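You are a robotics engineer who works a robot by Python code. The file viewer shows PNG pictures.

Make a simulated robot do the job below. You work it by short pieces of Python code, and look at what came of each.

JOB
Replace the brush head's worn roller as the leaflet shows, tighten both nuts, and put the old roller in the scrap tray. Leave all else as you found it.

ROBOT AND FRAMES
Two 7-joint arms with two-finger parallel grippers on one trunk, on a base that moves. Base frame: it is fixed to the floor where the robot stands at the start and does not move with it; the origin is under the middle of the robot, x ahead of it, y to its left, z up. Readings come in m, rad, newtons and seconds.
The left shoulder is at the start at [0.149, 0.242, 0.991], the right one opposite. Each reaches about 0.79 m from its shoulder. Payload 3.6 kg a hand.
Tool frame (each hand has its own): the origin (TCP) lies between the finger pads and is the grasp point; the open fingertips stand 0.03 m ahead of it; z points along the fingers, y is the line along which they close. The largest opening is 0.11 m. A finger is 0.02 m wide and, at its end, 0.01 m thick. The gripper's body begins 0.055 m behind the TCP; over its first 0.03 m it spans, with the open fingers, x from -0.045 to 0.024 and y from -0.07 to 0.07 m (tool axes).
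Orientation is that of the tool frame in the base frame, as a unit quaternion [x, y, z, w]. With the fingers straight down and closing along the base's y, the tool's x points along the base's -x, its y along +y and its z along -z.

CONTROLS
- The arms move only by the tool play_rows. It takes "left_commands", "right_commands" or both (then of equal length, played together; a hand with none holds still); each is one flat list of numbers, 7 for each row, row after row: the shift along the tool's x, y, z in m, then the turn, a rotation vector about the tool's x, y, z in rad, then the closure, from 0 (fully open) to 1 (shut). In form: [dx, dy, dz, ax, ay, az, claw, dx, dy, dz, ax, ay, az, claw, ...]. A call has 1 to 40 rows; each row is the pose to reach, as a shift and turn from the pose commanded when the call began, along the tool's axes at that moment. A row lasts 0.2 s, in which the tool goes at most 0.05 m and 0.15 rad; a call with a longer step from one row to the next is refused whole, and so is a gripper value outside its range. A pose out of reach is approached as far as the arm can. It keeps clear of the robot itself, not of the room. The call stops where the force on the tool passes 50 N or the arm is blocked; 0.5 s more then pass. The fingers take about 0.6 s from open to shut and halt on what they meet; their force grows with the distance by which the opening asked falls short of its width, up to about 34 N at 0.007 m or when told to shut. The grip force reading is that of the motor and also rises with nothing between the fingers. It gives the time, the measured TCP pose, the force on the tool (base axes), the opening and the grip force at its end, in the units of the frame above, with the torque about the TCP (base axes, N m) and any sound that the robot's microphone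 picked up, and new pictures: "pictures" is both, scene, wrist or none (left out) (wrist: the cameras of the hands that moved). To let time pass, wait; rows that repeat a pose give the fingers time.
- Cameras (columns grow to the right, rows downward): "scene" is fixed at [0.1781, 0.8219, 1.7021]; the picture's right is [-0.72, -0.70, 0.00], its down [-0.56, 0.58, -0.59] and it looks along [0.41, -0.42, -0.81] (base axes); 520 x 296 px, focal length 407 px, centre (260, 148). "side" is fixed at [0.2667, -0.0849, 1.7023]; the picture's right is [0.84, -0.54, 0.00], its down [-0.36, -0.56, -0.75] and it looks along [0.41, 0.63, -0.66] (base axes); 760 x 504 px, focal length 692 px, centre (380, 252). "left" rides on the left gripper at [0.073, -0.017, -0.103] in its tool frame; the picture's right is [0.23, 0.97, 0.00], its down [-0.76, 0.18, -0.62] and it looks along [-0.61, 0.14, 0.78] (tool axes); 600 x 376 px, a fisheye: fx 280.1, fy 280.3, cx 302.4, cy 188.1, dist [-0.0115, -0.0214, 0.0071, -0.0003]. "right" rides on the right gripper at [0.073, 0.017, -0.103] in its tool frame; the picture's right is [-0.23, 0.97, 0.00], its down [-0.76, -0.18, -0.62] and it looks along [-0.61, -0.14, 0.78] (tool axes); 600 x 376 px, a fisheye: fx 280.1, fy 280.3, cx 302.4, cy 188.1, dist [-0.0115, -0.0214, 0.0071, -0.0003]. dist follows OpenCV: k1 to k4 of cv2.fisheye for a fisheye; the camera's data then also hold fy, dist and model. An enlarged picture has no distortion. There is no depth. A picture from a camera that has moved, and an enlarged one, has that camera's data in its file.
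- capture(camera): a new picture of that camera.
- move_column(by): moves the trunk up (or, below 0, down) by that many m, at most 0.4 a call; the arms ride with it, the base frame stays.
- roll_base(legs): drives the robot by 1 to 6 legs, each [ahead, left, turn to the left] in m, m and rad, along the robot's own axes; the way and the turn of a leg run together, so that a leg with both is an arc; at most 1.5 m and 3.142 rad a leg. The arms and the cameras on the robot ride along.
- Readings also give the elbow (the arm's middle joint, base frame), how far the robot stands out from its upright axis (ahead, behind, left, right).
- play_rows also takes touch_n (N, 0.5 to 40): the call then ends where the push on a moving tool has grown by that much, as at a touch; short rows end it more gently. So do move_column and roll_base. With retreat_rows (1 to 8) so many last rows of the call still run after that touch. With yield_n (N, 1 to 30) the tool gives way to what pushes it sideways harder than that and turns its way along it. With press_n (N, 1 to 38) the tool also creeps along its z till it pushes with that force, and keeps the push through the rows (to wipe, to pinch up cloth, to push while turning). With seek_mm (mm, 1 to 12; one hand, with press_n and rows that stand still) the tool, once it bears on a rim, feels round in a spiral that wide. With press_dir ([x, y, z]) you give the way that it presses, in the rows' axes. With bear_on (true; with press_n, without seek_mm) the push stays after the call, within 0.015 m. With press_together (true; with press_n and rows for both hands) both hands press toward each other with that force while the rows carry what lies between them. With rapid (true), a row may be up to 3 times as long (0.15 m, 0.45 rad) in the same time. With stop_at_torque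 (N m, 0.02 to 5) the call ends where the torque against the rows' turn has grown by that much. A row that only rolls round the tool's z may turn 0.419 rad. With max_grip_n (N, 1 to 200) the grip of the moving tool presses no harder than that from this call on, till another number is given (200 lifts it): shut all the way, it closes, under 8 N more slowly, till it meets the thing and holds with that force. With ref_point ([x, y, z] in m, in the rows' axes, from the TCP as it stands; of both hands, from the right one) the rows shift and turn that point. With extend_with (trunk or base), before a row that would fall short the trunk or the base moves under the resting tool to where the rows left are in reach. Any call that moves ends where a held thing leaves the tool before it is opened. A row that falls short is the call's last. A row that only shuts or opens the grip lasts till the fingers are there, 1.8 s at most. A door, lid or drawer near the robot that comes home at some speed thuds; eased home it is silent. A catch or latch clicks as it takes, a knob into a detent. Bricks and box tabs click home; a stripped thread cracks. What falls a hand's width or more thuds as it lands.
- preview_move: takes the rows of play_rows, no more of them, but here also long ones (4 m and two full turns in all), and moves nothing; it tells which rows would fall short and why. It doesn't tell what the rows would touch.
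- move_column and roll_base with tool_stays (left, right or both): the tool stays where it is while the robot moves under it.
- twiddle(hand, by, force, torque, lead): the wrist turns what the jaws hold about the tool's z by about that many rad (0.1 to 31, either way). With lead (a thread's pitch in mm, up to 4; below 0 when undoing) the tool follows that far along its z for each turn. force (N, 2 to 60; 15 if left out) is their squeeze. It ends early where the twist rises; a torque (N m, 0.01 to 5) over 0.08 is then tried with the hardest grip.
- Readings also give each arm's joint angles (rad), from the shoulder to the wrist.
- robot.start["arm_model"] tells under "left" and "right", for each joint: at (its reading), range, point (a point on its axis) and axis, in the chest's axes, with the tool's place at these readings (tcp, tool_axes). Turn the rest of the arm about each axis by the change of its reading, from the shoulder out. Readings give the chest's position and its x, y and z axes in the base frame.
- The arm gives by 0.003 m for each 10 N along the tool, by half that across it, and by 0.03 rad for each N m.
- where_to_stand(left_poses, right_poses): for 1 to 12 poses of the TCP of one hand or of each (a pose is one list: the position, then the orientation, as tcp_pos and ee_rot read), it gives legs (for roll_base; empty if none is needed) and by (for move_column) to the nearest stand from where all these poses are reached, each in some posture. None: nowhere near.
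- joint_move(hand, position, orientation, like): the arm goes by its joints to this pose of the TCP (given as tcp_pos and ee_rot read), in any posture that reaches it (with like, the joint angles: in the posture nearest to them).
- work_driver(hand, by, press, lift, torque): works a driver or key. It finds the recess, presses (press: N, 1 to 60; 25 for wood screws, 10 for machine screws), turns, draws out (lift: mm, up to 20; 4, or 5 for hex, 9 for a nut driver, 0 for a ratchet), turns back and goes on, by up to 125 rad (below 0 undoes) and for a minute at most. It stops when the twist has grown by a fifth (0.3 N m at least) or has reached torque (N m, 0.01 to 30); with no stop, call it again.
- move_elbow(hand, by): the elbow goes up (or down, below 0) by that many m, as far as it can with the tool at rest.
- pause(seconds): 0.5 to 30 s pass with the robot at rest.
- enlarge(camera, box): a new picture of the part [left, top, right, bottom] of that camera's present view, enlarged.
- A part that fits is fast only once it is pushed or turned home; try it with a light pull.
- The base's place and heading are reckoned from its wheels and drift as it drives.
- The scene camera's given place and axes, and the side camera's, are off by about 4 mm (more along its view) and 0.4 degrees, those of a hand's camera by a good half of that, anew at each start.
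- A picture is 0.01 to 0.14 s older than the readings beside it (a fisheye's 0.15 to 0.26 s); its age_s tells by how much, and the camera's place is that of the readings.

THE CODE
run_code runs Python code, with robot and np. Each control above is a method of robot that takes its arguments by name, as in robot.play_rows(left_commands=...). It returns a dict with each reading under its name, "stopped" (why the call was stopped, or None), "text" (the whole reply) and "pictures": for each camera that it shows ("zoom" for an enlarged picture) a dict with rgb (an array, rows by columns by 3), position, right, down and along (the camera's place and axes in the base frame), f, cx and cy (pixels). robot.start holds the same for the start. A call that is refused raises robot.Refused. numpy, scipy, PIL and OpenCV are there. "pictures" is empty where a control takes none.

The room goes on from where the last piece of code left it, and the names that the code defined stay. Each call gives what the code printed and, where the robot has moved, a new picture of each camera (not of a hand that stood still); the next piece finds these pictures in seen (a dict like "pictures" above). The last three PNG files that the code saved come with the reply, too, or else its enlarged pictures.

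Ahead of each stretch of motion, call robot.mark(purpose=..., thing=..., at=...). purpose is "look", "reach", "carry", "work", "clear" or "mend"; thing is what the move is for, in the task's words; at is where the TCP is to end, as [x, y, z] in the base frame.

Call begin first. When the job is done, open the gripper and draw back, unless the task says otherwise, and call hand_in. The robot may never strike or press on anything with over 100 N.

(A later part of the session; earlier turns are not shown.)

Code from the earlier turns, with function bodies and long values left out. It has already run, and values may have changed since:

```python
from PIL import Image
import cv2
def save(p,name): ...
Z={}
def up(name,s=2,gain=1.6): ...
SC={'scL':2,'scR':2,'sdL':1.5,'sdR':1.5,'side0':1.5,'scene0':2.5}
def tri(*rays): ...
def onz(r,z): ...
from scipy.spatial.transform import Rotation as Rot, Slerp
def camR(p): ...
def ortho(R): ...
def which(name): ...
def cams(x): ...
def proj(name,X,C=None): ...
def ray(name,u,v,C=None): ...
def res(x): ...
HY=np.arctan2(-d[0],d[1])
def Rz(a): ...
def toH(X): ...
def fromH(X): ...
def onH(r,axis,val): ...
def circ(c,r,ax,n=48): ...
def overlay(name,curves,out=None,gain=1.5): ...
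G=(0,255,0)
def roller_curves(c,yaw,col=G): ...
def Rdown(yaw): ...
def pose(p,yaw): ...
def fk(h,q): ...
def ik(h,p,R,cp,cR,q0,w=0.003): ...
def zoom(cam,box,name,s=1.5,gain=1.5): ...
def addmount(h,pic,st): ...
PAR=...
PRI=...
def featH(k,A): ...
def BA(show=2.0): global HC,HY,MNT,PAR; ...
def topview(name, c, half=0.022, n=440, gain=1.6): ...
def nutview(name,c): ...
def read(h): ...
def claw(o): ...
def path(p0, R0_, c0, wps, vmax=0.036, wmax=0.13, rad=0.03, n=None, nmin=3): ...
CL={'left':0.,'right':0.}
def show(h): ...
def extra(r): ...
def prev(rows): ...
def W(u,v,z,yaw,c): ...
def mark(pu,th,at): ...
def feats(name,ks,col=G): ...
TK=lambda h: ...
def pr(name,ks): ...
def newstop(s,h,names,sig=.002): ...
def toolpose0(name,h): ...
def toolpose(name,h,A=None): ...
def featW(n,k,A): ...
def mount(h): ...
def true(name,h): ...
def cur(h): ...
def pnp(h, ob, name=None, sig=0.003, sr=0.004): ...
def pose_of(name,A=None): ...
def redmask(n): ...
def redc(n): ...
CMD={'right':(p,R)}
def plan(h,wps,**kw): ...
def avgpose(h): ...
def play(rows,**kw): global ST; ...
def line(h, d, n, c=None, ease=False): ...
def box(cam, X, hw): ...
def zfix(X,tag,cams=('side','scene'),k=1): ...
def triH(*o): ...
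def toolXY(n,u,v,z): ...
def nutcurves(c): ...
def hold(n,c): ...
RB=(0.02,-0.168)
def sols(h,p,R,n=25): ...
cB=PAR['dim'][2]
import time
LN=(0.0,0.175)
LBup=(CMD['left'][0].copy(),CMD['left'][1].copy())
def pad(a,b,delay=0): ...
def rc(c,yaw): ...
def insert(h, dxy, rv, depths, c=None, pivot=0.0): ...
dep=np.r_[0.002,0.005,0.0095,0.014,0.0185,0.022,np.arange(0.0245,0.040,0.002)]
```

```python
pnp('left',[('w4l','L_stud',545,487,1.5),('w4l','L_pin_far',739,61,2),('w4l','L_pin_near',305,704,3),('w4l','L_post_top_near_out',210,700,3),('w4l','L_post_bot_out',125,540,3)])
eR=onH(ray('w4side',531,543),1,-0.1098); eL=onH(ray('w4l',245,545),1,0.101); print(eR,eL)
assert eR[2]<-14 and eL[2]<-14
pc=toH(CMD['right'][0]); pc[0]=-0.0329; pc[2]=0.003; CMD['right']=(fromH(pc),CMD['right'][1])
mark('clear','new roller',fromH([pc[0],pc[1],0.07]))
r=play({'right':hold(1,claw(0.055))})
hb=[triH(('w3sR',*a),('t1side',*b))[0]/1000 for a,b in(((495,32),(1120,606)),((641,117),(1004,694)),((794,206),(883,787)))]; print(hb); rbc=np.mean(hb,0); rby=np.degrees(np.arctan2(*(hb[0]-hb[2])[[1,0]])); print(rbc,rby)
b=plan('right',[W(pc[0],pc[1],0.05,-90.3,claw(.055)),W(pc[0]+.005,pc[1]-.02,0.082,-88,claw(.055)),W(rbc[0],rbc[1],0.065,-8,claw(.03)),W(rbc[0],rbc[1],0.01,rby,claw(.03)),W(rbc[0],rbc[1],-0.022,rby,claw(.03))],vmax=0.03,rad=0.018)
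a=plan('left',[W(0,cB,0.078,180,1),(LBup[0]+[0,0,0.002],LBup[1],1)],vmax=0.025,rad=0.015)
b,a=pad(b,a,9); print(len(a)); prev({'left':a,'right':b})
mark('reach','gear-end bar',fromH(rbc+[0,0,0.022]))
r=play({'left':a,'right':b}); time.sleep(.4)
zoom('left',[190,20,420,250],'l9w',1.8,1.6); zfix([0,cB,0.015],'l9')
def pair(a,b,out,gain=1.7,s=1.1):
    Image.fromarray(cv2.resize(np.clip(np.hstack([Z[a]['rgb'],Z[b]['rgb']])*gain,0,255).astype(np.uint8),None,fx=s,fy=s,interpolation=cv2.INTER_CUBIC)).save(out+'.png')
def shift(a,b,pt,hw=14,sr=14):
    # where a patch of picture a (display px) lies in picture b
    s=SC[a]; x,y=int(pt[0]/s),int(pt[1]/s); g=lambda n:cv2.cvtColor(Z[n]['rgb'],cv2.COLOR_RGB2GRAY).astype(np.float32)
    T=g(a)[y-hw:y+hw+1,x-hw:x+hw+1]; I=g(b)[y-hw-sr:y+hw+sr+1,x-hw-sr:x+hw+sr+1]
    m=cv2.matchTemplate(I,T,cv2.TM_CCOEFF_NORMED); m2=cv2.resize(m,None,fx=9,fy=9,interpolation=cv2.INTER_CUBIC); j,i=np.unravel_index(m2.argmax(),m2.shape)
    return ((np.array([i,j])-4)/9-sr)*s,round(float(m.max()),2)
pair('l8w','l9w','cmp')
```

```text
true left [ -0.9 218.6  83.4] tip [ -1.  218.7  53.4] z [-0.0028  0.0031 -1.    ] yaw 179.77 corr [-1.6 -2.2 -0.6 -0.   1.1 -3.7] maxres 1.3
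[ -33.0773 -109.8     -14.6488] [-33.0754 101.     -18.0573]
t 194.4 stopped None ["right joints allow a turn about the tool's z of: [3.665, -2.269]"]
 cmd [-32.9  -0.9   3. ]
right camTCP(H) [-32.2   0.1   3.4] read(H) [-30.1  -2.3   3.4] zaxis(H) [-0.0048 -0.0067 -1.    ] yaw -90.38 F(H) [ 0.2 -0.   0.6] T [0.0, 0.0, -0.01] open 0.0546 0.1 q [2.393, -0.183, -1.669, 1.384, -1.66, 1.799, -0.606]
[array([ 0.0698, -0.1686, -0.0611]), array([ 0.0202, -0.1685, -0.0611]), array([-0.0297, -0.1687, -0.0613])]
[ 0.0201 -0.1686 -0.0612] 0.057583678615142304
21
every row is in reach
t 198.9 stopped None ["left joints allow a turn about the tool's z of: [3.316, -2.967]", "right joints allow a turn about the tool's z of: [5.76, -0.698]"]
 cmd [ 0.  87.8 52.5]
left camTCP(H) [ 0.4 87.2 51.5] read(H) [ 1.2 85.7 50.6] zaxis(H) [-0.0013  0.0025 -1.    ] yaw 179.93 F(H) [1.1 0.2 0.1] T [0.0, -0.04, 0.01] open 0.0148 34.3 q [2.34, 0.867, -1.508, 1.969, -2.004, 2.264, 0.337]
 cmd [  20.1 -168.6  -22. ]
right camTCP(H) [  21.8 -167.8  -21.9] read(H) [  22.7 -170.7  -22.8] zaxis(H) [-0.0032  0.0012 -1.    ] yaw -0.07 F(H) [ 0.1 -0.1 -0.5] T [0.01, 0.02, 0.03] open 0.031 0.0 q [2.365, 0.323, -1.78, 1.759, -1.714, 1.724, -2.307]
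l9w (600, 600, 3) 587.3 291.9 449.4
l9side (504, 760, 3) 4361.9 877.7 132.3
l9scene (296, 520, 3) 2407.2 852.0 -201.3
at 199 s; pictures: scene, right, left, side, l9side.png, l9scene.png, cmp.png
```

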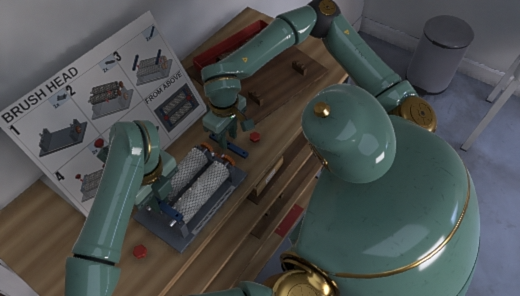

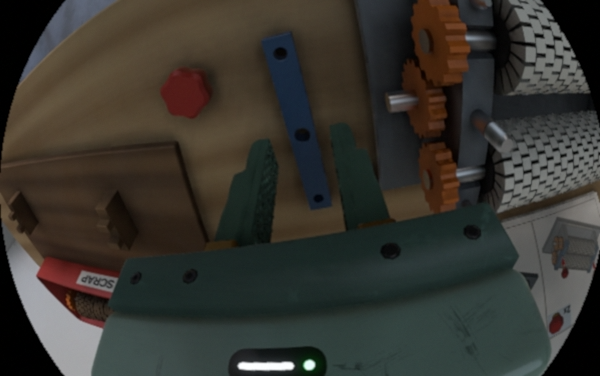

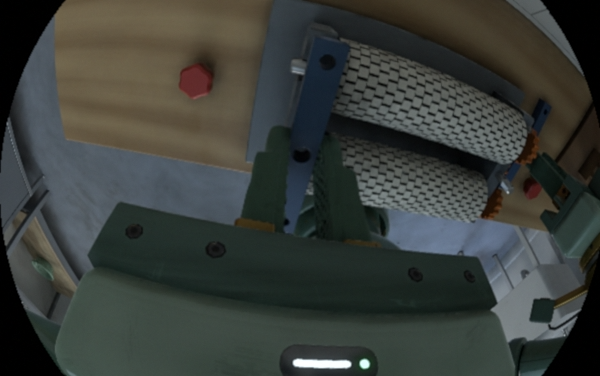

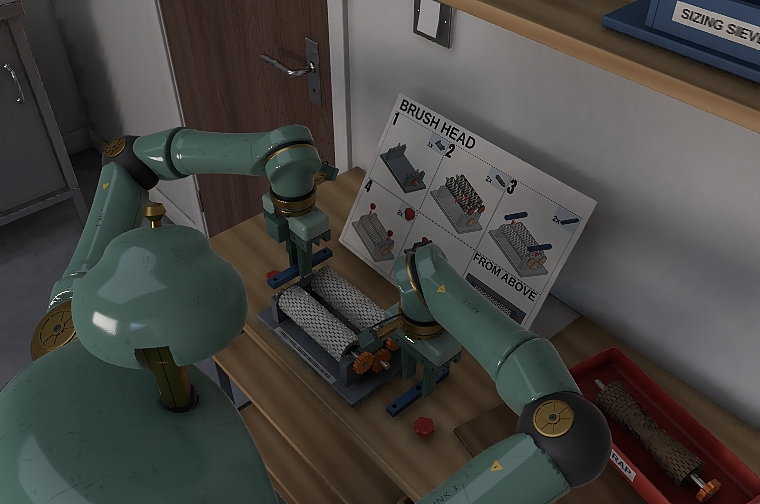

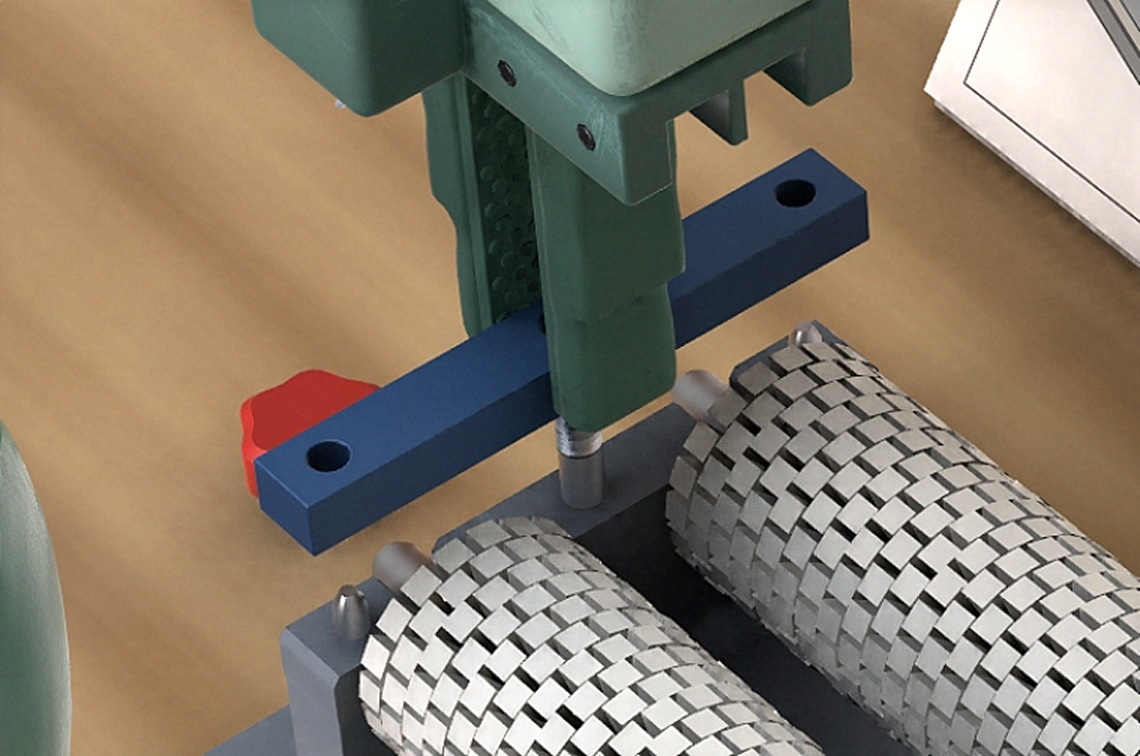

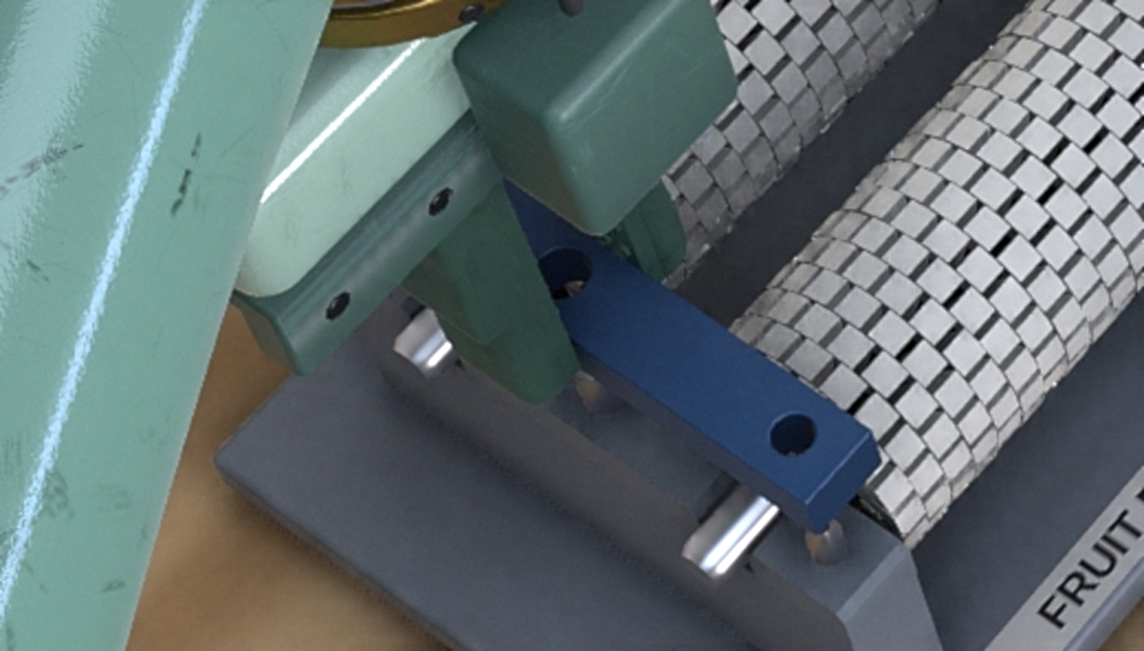

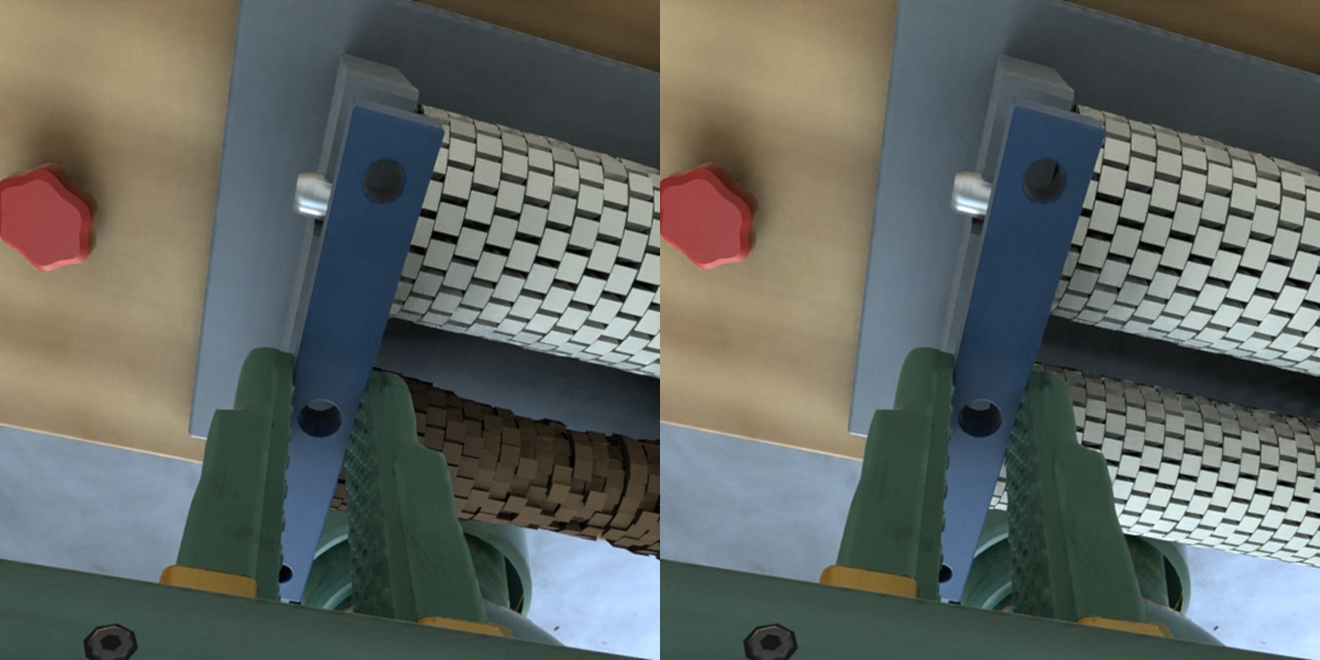

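```python
hn=triH(('l9side',329,456),('l9scene',793,433)); print(hn); hn=hn[0]
hf=onH(ray('l9side',795,193),0,hn[0]+99.6); hm=onH(ray('l9scene',565,274),2,(hn[2]+hf[2])/2); print(hf,hm)
ref=triH(('l3side',346,580),('l3scene',818,518))[0]; print('ref',ref,onH(ray('l3side',803,315),0,ref[0]+99.6))
mid=(hn+hf)/2; dxy=np.array([0-mid[0],cB*1000-mid[1]])/1000; yaw=np.arctan2(hf[1]-hn[1],99.6); print(dxy,yaw)
assert np.linalg.norm(dxy)<0.002
mark('work','plain-end bar',fromH([0,cB,0.0225]))
H=mid[2]/1000
dep=np.r_[0.001,0.003,0.005,0.0075,0.011,0.015,0.019,0.022,np.arange(0.025,H+0.0055,0.002)]
r=play({'left':insert('left',dxy,[0,0,-yaw*0.7],dep)},touch_n=6.0)
zoom('left',[190,20,420,250],'l10w',1.8,1.6); zfix([0,cB,0.015],'l10')
print(shift('l3side','l10side',(346,580)),shift('l3side','l10side',(803,315)),shift('l3scene','l10scene',(818,518)))
```

```text
(array([-50.2,  86.9,  30.2]), [0.1, 0.1])
[ 49400.      68254.3666 -73597.0853] [ 19541001.6046 -10194287.49   -36783442.6331]
ref [-49.8  87.7   0.2] [ 49800.      68835.0955 -77079.8136]
[-24.6749 -34.0828] 1.5693352202852329
Traceback (most recent call last):
  File "code45", line 6, in <module>
    assert np.linalg.norm(dxy)<0.002
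           ^^^^^^^^^^^^^^^^^^^^^^^^^
AssertionError
at 199 s; pictures: none, as the robot has not moved
```

```python
hf=onH(ray('l9side',795,193),0,(hn[0]+99.6)/1000); hm=onH(ray('l9scene',565,274),2,(hn[2]+hf[2])/2000); print(hf,hm)
print('ref',ref,onH(ray('l3side',803,315),0,(ref[0]+99.6)/1000))
mid=(hn+hf)/2; dxy=np.array([0-mid[0],cB*1000-mid[1]])/1000; yaw=np.arctan2(hf[1]-hn[1],99.6); print(dxy,yaw)
assert np.linalg.norm(dxy)<0.002 and abs(yaw)<0.015
mark('work','plain-end bar',fromH([0,cB,0.0225]))
H=mid[2]/1000
dep=np.r_[0.001,0.003,0.005,0.0075,0.011,0.015,0.019,0.022,np.arange(0.025,H+0.0055,0.002)]
r=play({'left':insert('left',dxy,[0,0,-yaw*0.6],dep)},touch_n=6.0)
zoom('left',[190,20,420,250],'l10w',1.8,1.6); zfix([0,cB,0.015],'l10')
print(shift('l3side','l10side',(346,580)),shift('l3side','l10side',(803,315)),shift('l3scene','l10scene',(818,518)))
```

```text
[49.4    86.9922 29.6626] [-0.827  86.6685 29.9313]
ref [-49.8  87.7   0.2] [49.8    87.8295 -0.0655]
[0.0004 0.0008] 0.000925831423577055
t 202.3 stopped stopped in row 14 (left hand): the force on the tool changed by as much as was asked; the commanded pose now lies on the row's line, as far along as the tool got ["left joints allow a turn about the tool's z of: [3.491, -2.967]", "stopped in row 14 (left hand): the force on the tool changed by as much as was asked; the commanded pose now lies on the row's line, as far along as the tool got"]
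 cmd [ 0.4 88.6 20.7]
left camTCP(H) [ 1.7 87.6 21.1] read(H) [ 2.5 88.4 20.2] zaxis(H) [-0.0012  0.0005 -1.    ] yaw 179.93 F(H) [ 0.8 -0.9 -0.4] T [0.0, -0.01, -0.01] open 0.0148 33.9 q [2.265, 0.89, -1.508, 2.019, -2.025, 2.199, 0.391]
l10w (600, 600, 3) 587.3 291.9 449.4
l10side (504, 760, 3) 4361.9 877.7 132.3
l10scene (296, 520, 3) 2407.2 852.0 -201.3
(array([-1.8333,  0.3333]), 0.94) (array([-0.6667,  0.3333]), 0.95) (array([0.9778, 1.2222]), 0.94)
at 202 s; pictures: scene, left, side, l10w.png, l10side.png, l10scene.png
```

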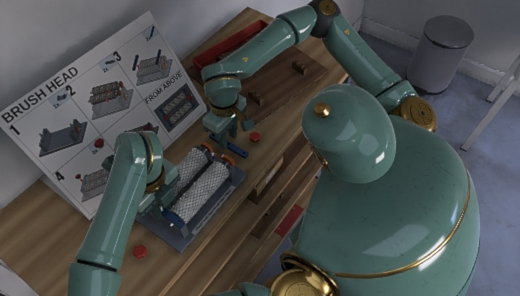

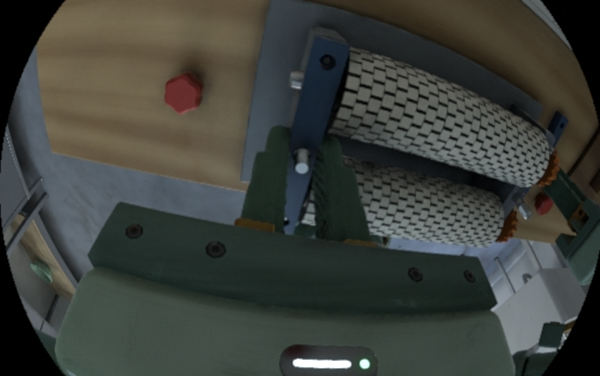

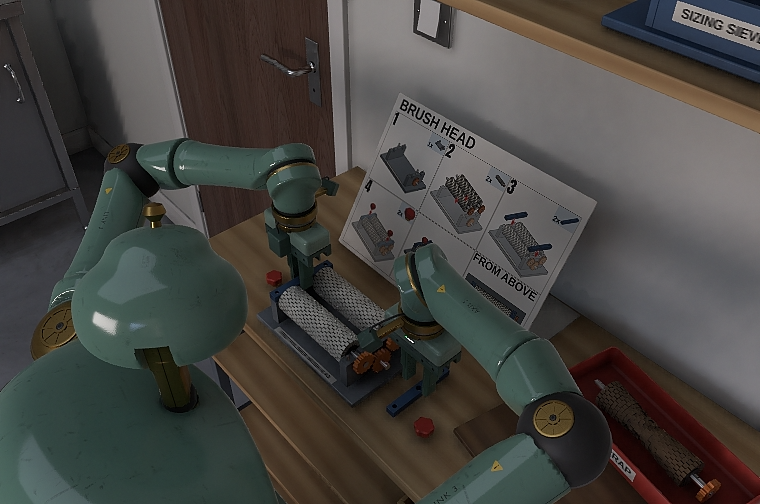

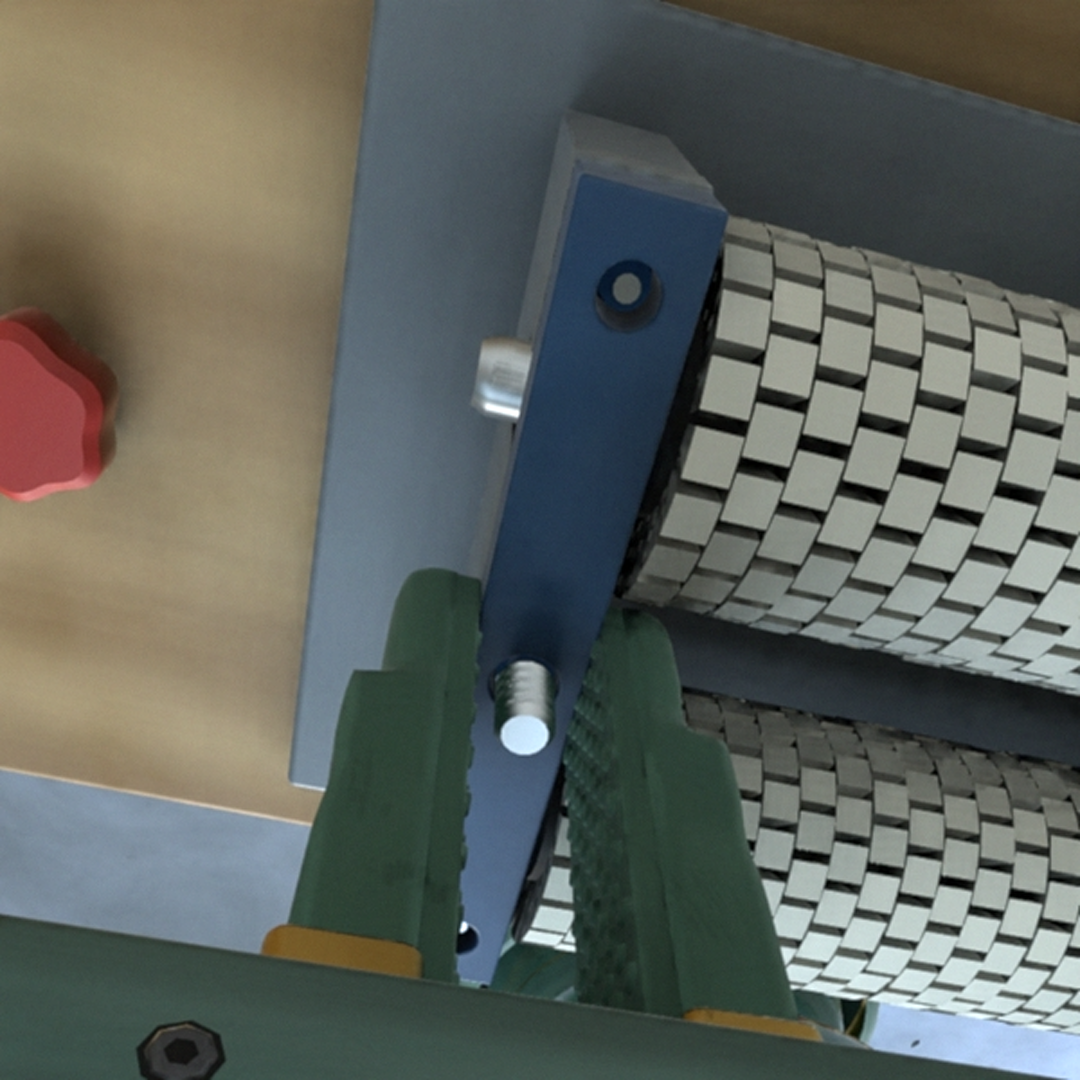

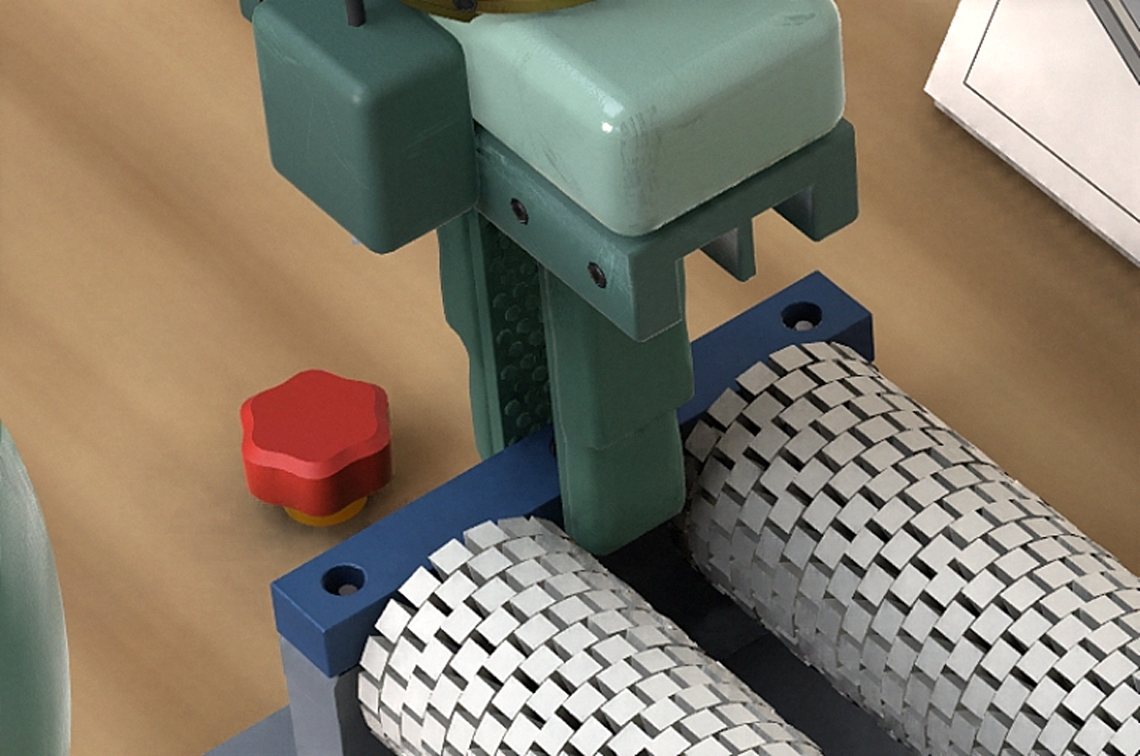

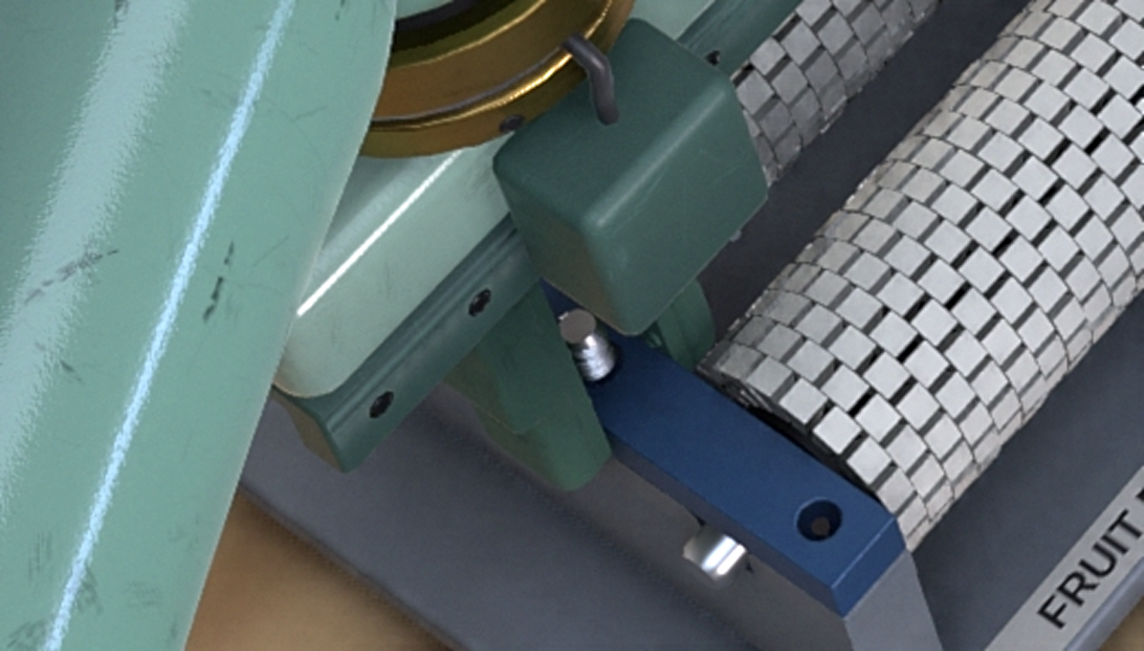

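```python
for k,x in zip(('R_tb_far','R_tb_mid','R_tb_near'),hb): PAR[k]=x; PRI[k]=(x.copy(),[.0003]*3)
zoom('right',[190,20,420,250],'b5w',1.6,2.0); zfix([*RB,-0.06],'b5',cams=('scene',)); zfix([*LN,-0.055],'ln',cams=('scene',))
pr('b5w',['R_tb_far','R_tb_mid','R_tb_near']); pr('b5scene',TK('right'))
```

```text
b5w (600, 600, 3) 587.3 291.9 449.4
b5scene (296, 520, 3) 2407.2 449.4 171.7
lnscene (296, 520, 3) 2407.2 976.3 -461.8
b5w {'R_tb_far': (526.0, 757.0), 'R_tb_mid': (470.0, 538.0), 'R_tb_near': (385.0, 214.0)}
b5scene {'T:right:+:+': (556.0, 364.0), 'T:right:+:-': (655.0, 256.0), 'T:right:-:+': (478.0, 318.0), 'T:right:-:-': (577.0, 212.0)}
at 202 s; pictures: b5w.png, b5scene.png, lnscene.png
```

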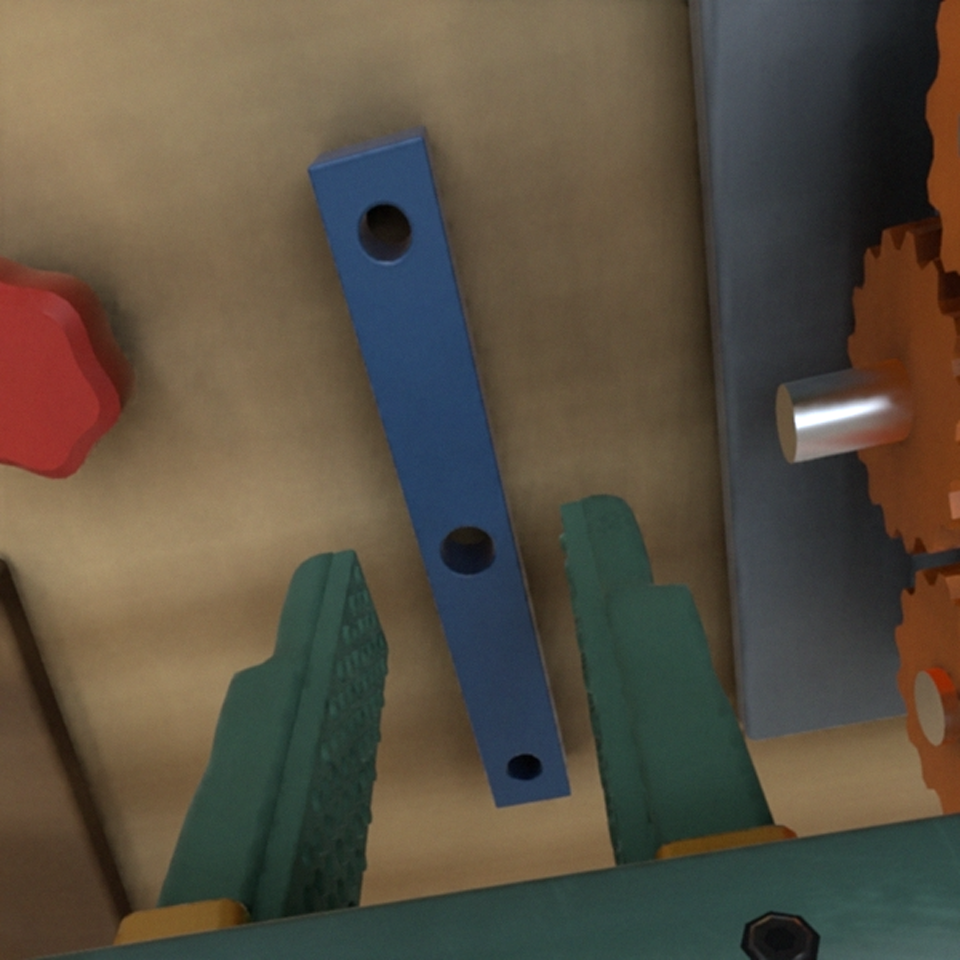

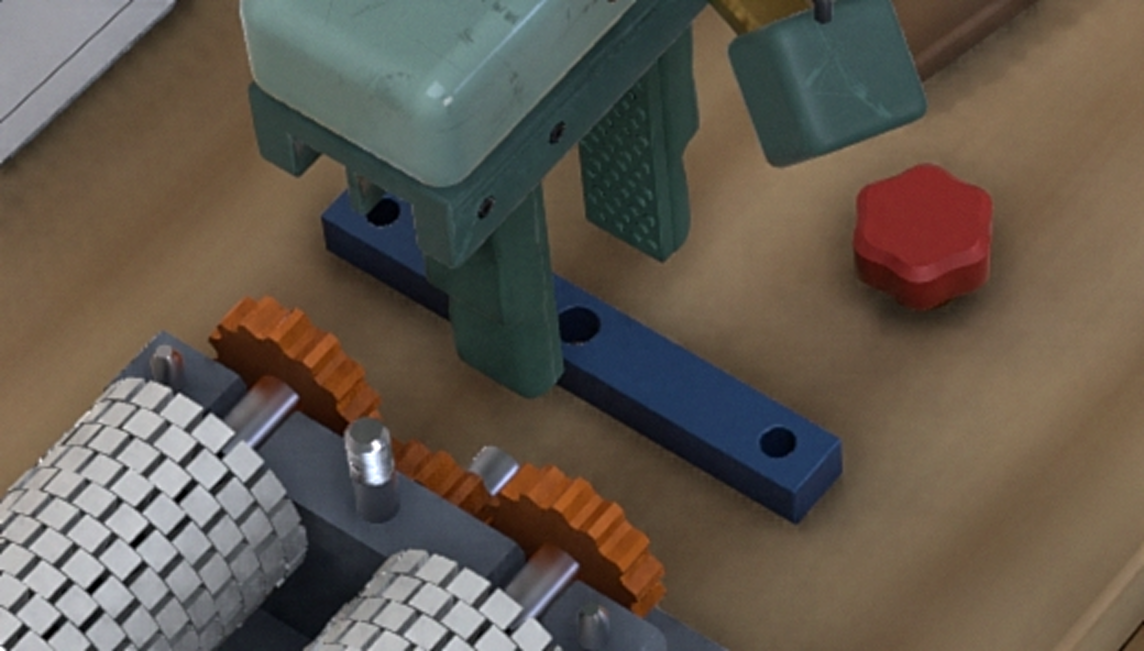

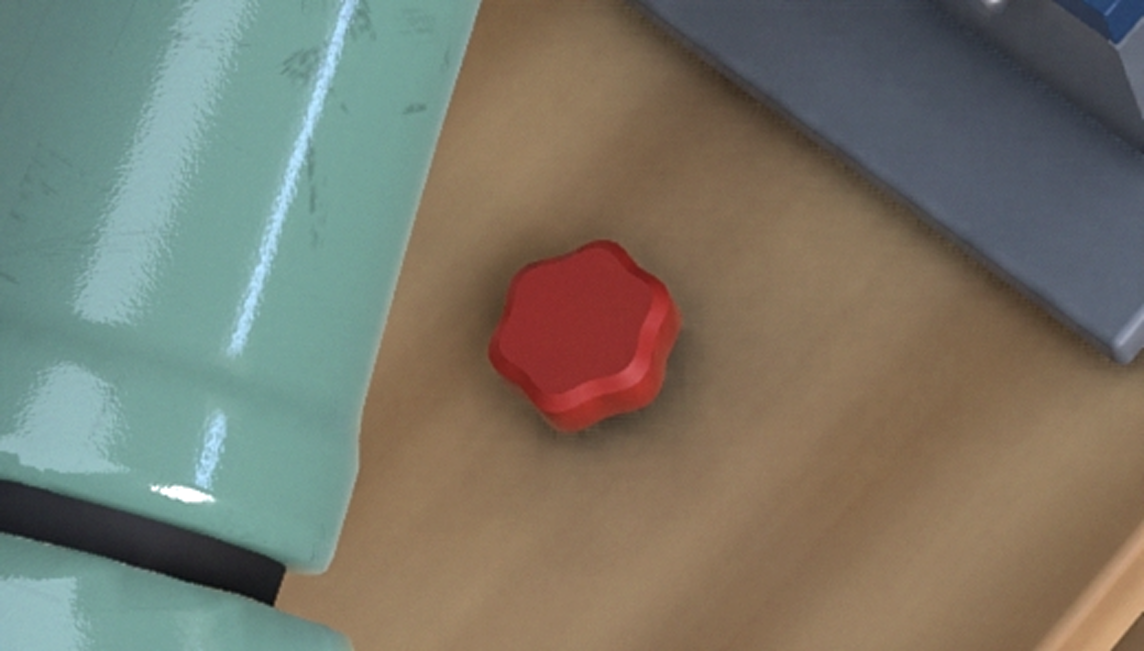

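```python
p,R=pnp('right',[('b5w','R_tb_far',524,767,1.2),('b5w','R_tb_mid',468,551,1.2),('b5w','R_tb_near',385,233,1.5),('b5scene','T:right:+:-',662,263,2),('b5scene','T:right:-:-',585,219,2)])
CMD['right']=(p,CMD['right'][1]); CMD['left']=(fromH([-0.0002,cB+.0002,0.0223]),CMD['left'][1])
lnt=triH(('lnscene',579,320),('l10side',314,411)); print(lnt); lnt=lnt[0]/1000
a=plan('left',[W(-0.0002,cB+.0002,0.05,180,claw(.027)),W(0,cB+.008,0.072,180,claw(.03)),W(lnt[0],lnt[1],0.06,180,claw(.042)),W(lnt[0],lnt[1],-0.005,180,claw(.042)),W(lnt[0],lnt[1],lnt[2]+0.021,180,claw(.042))],vmax=0.028,rad=0.015)
a=np.vstack([hold(3,claw(.027)),a])
b=line('right',rbc+[0,0,0.022]-toH(p),5,ease=True); b=np.vstack([b,b[-1:],b[-1:],np.r_[b[-1,:6],1.0][None]])
a,b=pad(a,b); prev({'left':a,'right':b})
mark('reach','plain-end nut',fromH(lnt+[0,0,0.021]))
r=play({'left':a,'right':b}); assert 0.011<r['right_opening']<0.018
zoom('right',[190,20,420,250],'b6w',1.6,2.0); print([shift('b4w','b6w',q) for q in((378,263),(470,606))])
mark('carry','gear-end bar',fromH([0,-cB,0.022]))
b=plan('right',[W(rbc[0],rbc[1],0.07,0,1),W(0,-cB,0.076,0,1),W(0,-cB,0.0525,0,1)],vmax=0.028,rad=0.017)
r=play({'right':b}); time.sleep(.4)
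zoom('right',[190,20,420,250],'b7w',1.6,2.0); zfix([0,-cB,0],'b7')
```

```text
true right [  19.9 -168.4  -20.5] tip [  19.8 -168.3  -50.5] z [-0.0018  0.0033 -1.    ] yaw -0.04 corr [-2.3  0.4 -0.2  0.1  0.8  1. ] maxres 0.8
(array([ -1.9, 173.8, -51.1]), [0.3, 0.3])
every row is in reach
t 205.6 stopped None ["left joints allow a turn about the tool's z of: [3.316, -3.316]", "right joints allow a turn about the tool's z of: [5.76, -0.698]"]
 cmd [ -1.9 173.8 -30.1]
left camTCP(H) [  0.3 175.1 -33.6] read(H) [  0.2 173.5 -31.9] zaxis(H) [-0.0009  0.0018 -1.    ] yaw 179.95 F(H) [0.5 0.4 0.4] T [0.03, 0.02, -0.01] open 0.0418 0.0 q [2.211, 1.155, -1.611, 2.072, -2.096, 2.1, 0.209]
 cmd [  20.1 -168.6  -39.2]
right camTCP(H) [  22.5 -168.4  -40.6] read(H) [  22.7 -169.6  -39.8] zaxis(H) [-0.0034  0.0029 -1.    ] yaw -0.09 F(H) [-0.5 -0.1  0.6] T [0.03, -0.02, 0.0] open 0.015 33.9 q [2.332, 0.325, -1.794, 1.775, -1.737, 1.691, -2.278]
b6w (600, 600, 3) 587.3 291.9 449.4
[(array([-0.3556, -1.2444]), 0.97), (array([-0.5333,  0.    ]), 0.93)]
t 208.3 stopped None ["right joints allow a turn about the tool's z of: [5.411, -0.524]"]
 cmd [ -0.  -87.8  52.5]
right camTCP(H) [  2.5 -86.9  51.8] read(H) [  3.2 -89.   53. ] zaxis(H) [-0.0019  0.0039 -1.    ] yaw -0.03 F(H) [-0.7  0.8  1. ] T [0.01, -0.01, 0.01] open 0.015 34.4 q [2.489, 0.079, -1.689, 1.513, -1.614, 1.868, -2.347]
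b7w (600, 600, 3) 587.3 291.9 449.4
b7side (504, 760, 3) 4361.9 424.1 -289.8
b7scene (296, 520, 3) 2407.2 538.2 106.6
at 208 s; pictures: scene, right, left, side, b7w.png, b7side.png, b7scene.png
```

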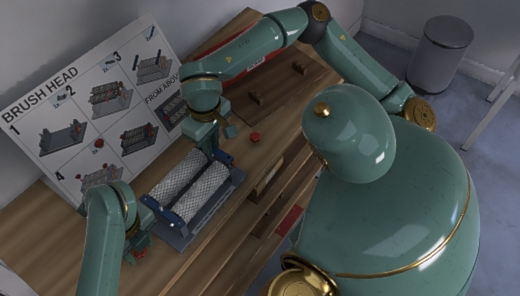

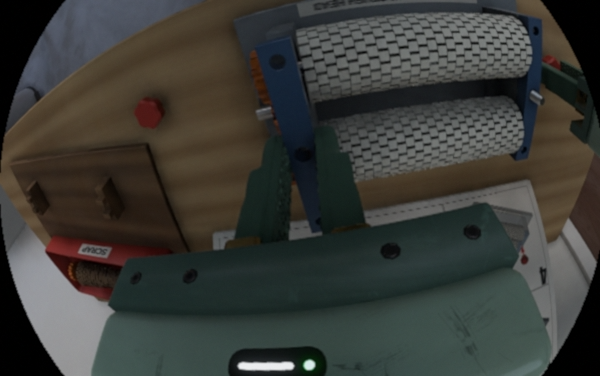

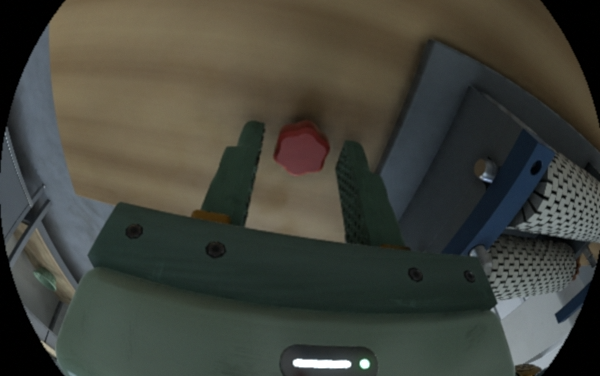

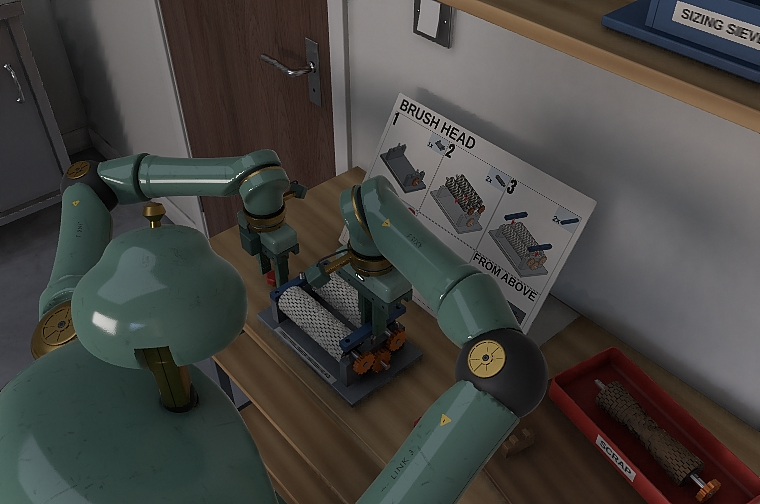

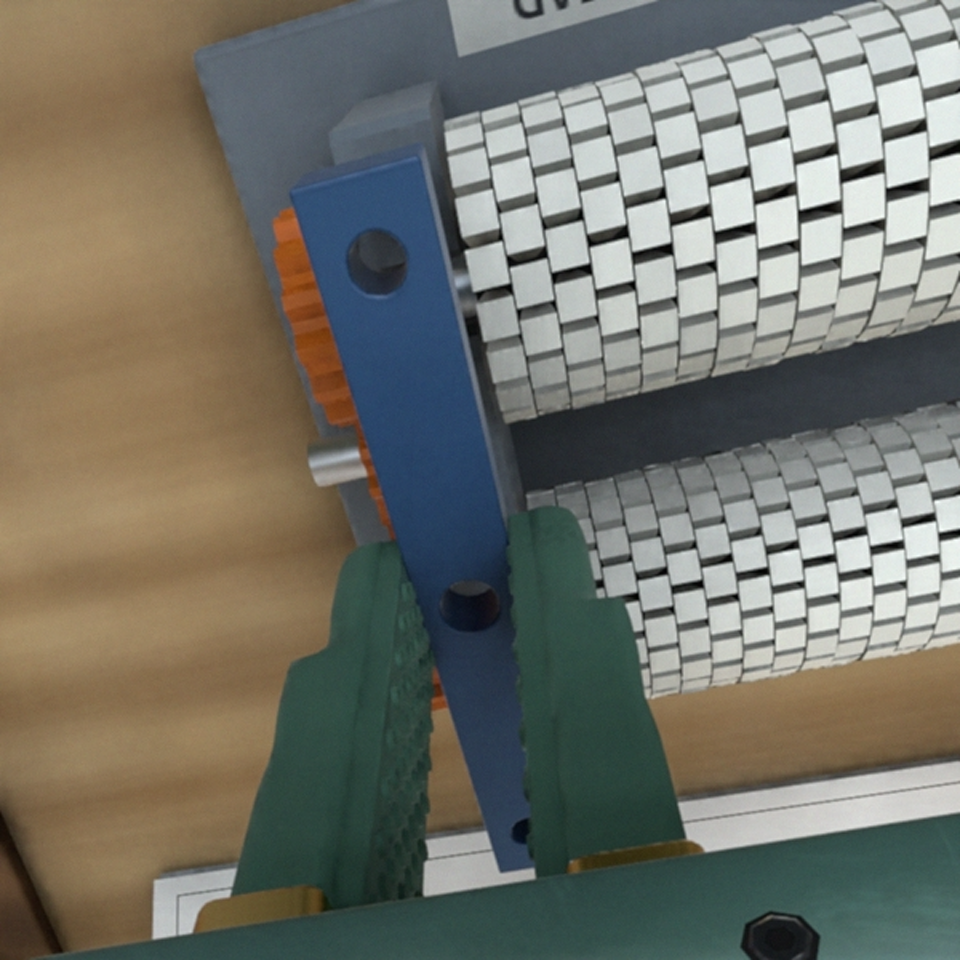

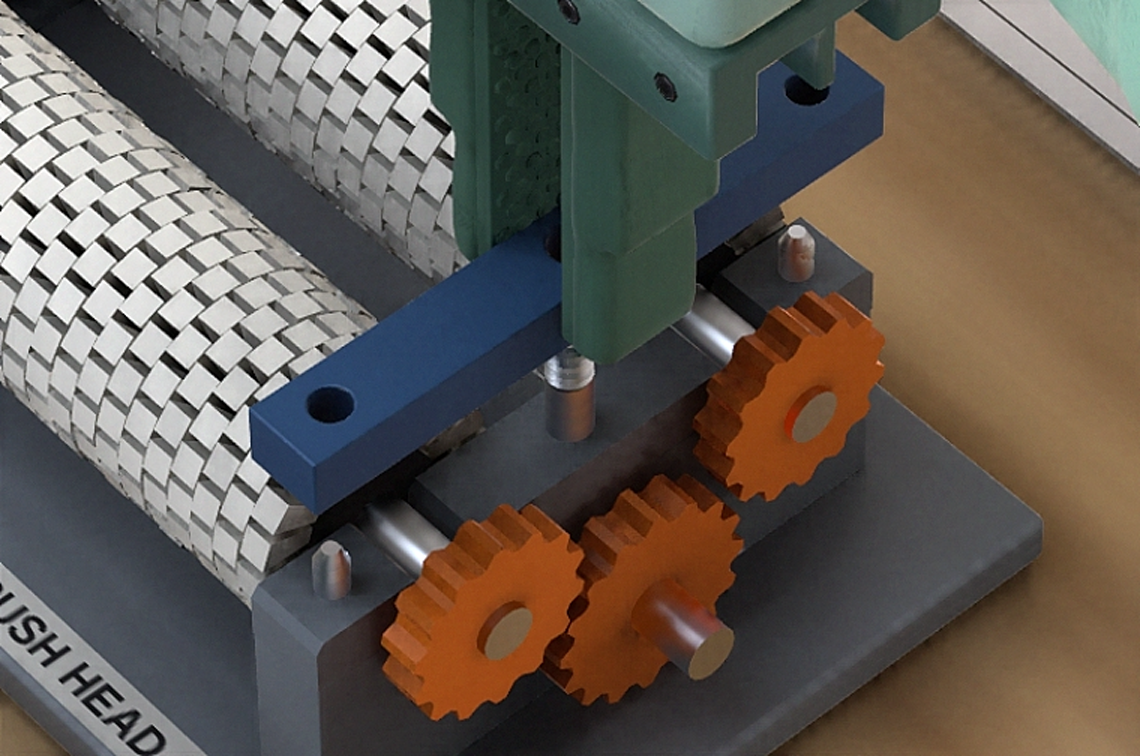

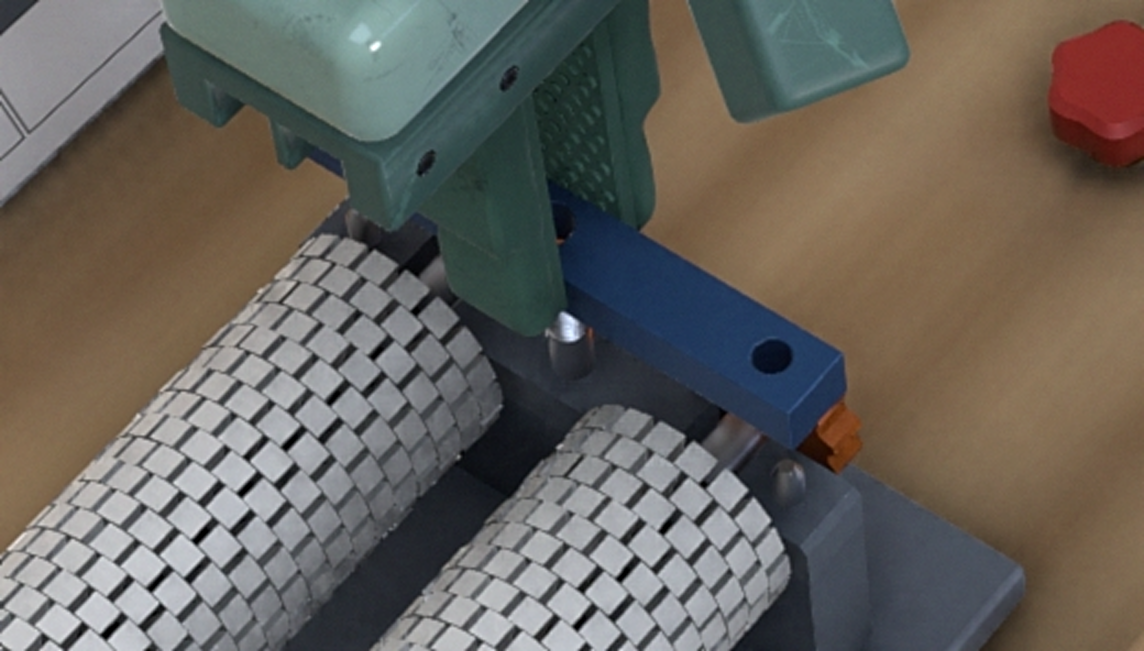

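```python
hn=triH(('b7side',330,405),('b7scene',771,356)); print(hn); hn=hn[0]
hf=onH(ray('b7side',807,89),0,(hn[0]+99.6)/1000); print(hf)
print('ref',triH(('b1side',330,536),('b1scene',785,457)))
mid=(hn+hf)/2; dxy=np.array([0-mid[0],-cB*1000-mid[1]])/1000; yaw=np.arctan2(hf[1]-hn[1],99.6); print(dxy,yaw)
assert np.linalg.norm(dxy)<0.0025 and abs(yaw)<0.015
mark('work','gear-end bar',fromH([0,-cB,0.022]))
H=mid[2]/1000
dep=np.r_[0.001,0.003,0.005,0.0075,0.011,0.015,0.019,0.022,np.arange(0.025,H+0.0055,0.002)]
r=play({'right':insert('right',dxy,[0,0,-yaw*0.6],dep)},touch_n=6.0)
zfix([0,-cB,0],'b8'); zoom('left',[190,20,420,250],'l11w',1.8,1.6)
print(shift('b1side','b8side',(330,536)),shift('b1scene','b8scene',(785,457)))
```

```text
(array([-48.7, -88.4,  30.5]), [0.1, 0.1])
[ 50.9    -88.3453  30.1936]
ref (array([-49.8, -87.9,   0.2]), [0.0, 0.0])
[-0.0011  0.0006] 0.00054893161291966
t 211.7 stopped stopped in row 14 (right hand): the force on the tool changed by as much as was asked; the commanded pose now lies on the row's line, as far along as the tool got ["right joints allow a turn about the tool's z of: [5.76, -0.698]", "stopped in row 14 (right hand): the force on the tool changed by as much as was asked; the commanded pose now lies on the row's line, as far along as the tool got"]
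 cmd [ -1.1 -87.2  22.6]
right camTCP(H) [  2.3 -86.2  22.2] read(H) [  2.3 -88.8  22.6] zaxis(H) [-0.0027  0.0031 -1.    ] yaw -0.01 F(H) [ 1.3  0.1 -0.8] T [0.03, 0.01, -0.02] open 0.015 34.0 q [2.431, 0.084, -1.705, 1.564, -1.642, 1.803, -2.281]
b8side (504, 760, 3) 4361.9 424.1 -289.8
b8scene (296, 520, 3) 2407.2 538.2 106.6
l11w (600, 600, 3) 587.3 291.9 449.4
(array([ 0.6667, -1.    ]), 0.88) (array([-2.6889, -1.2222]), 0.94)
at 212 s; pictures: scene, right, side, b8side.png, b8scene.png, l11w.png
```

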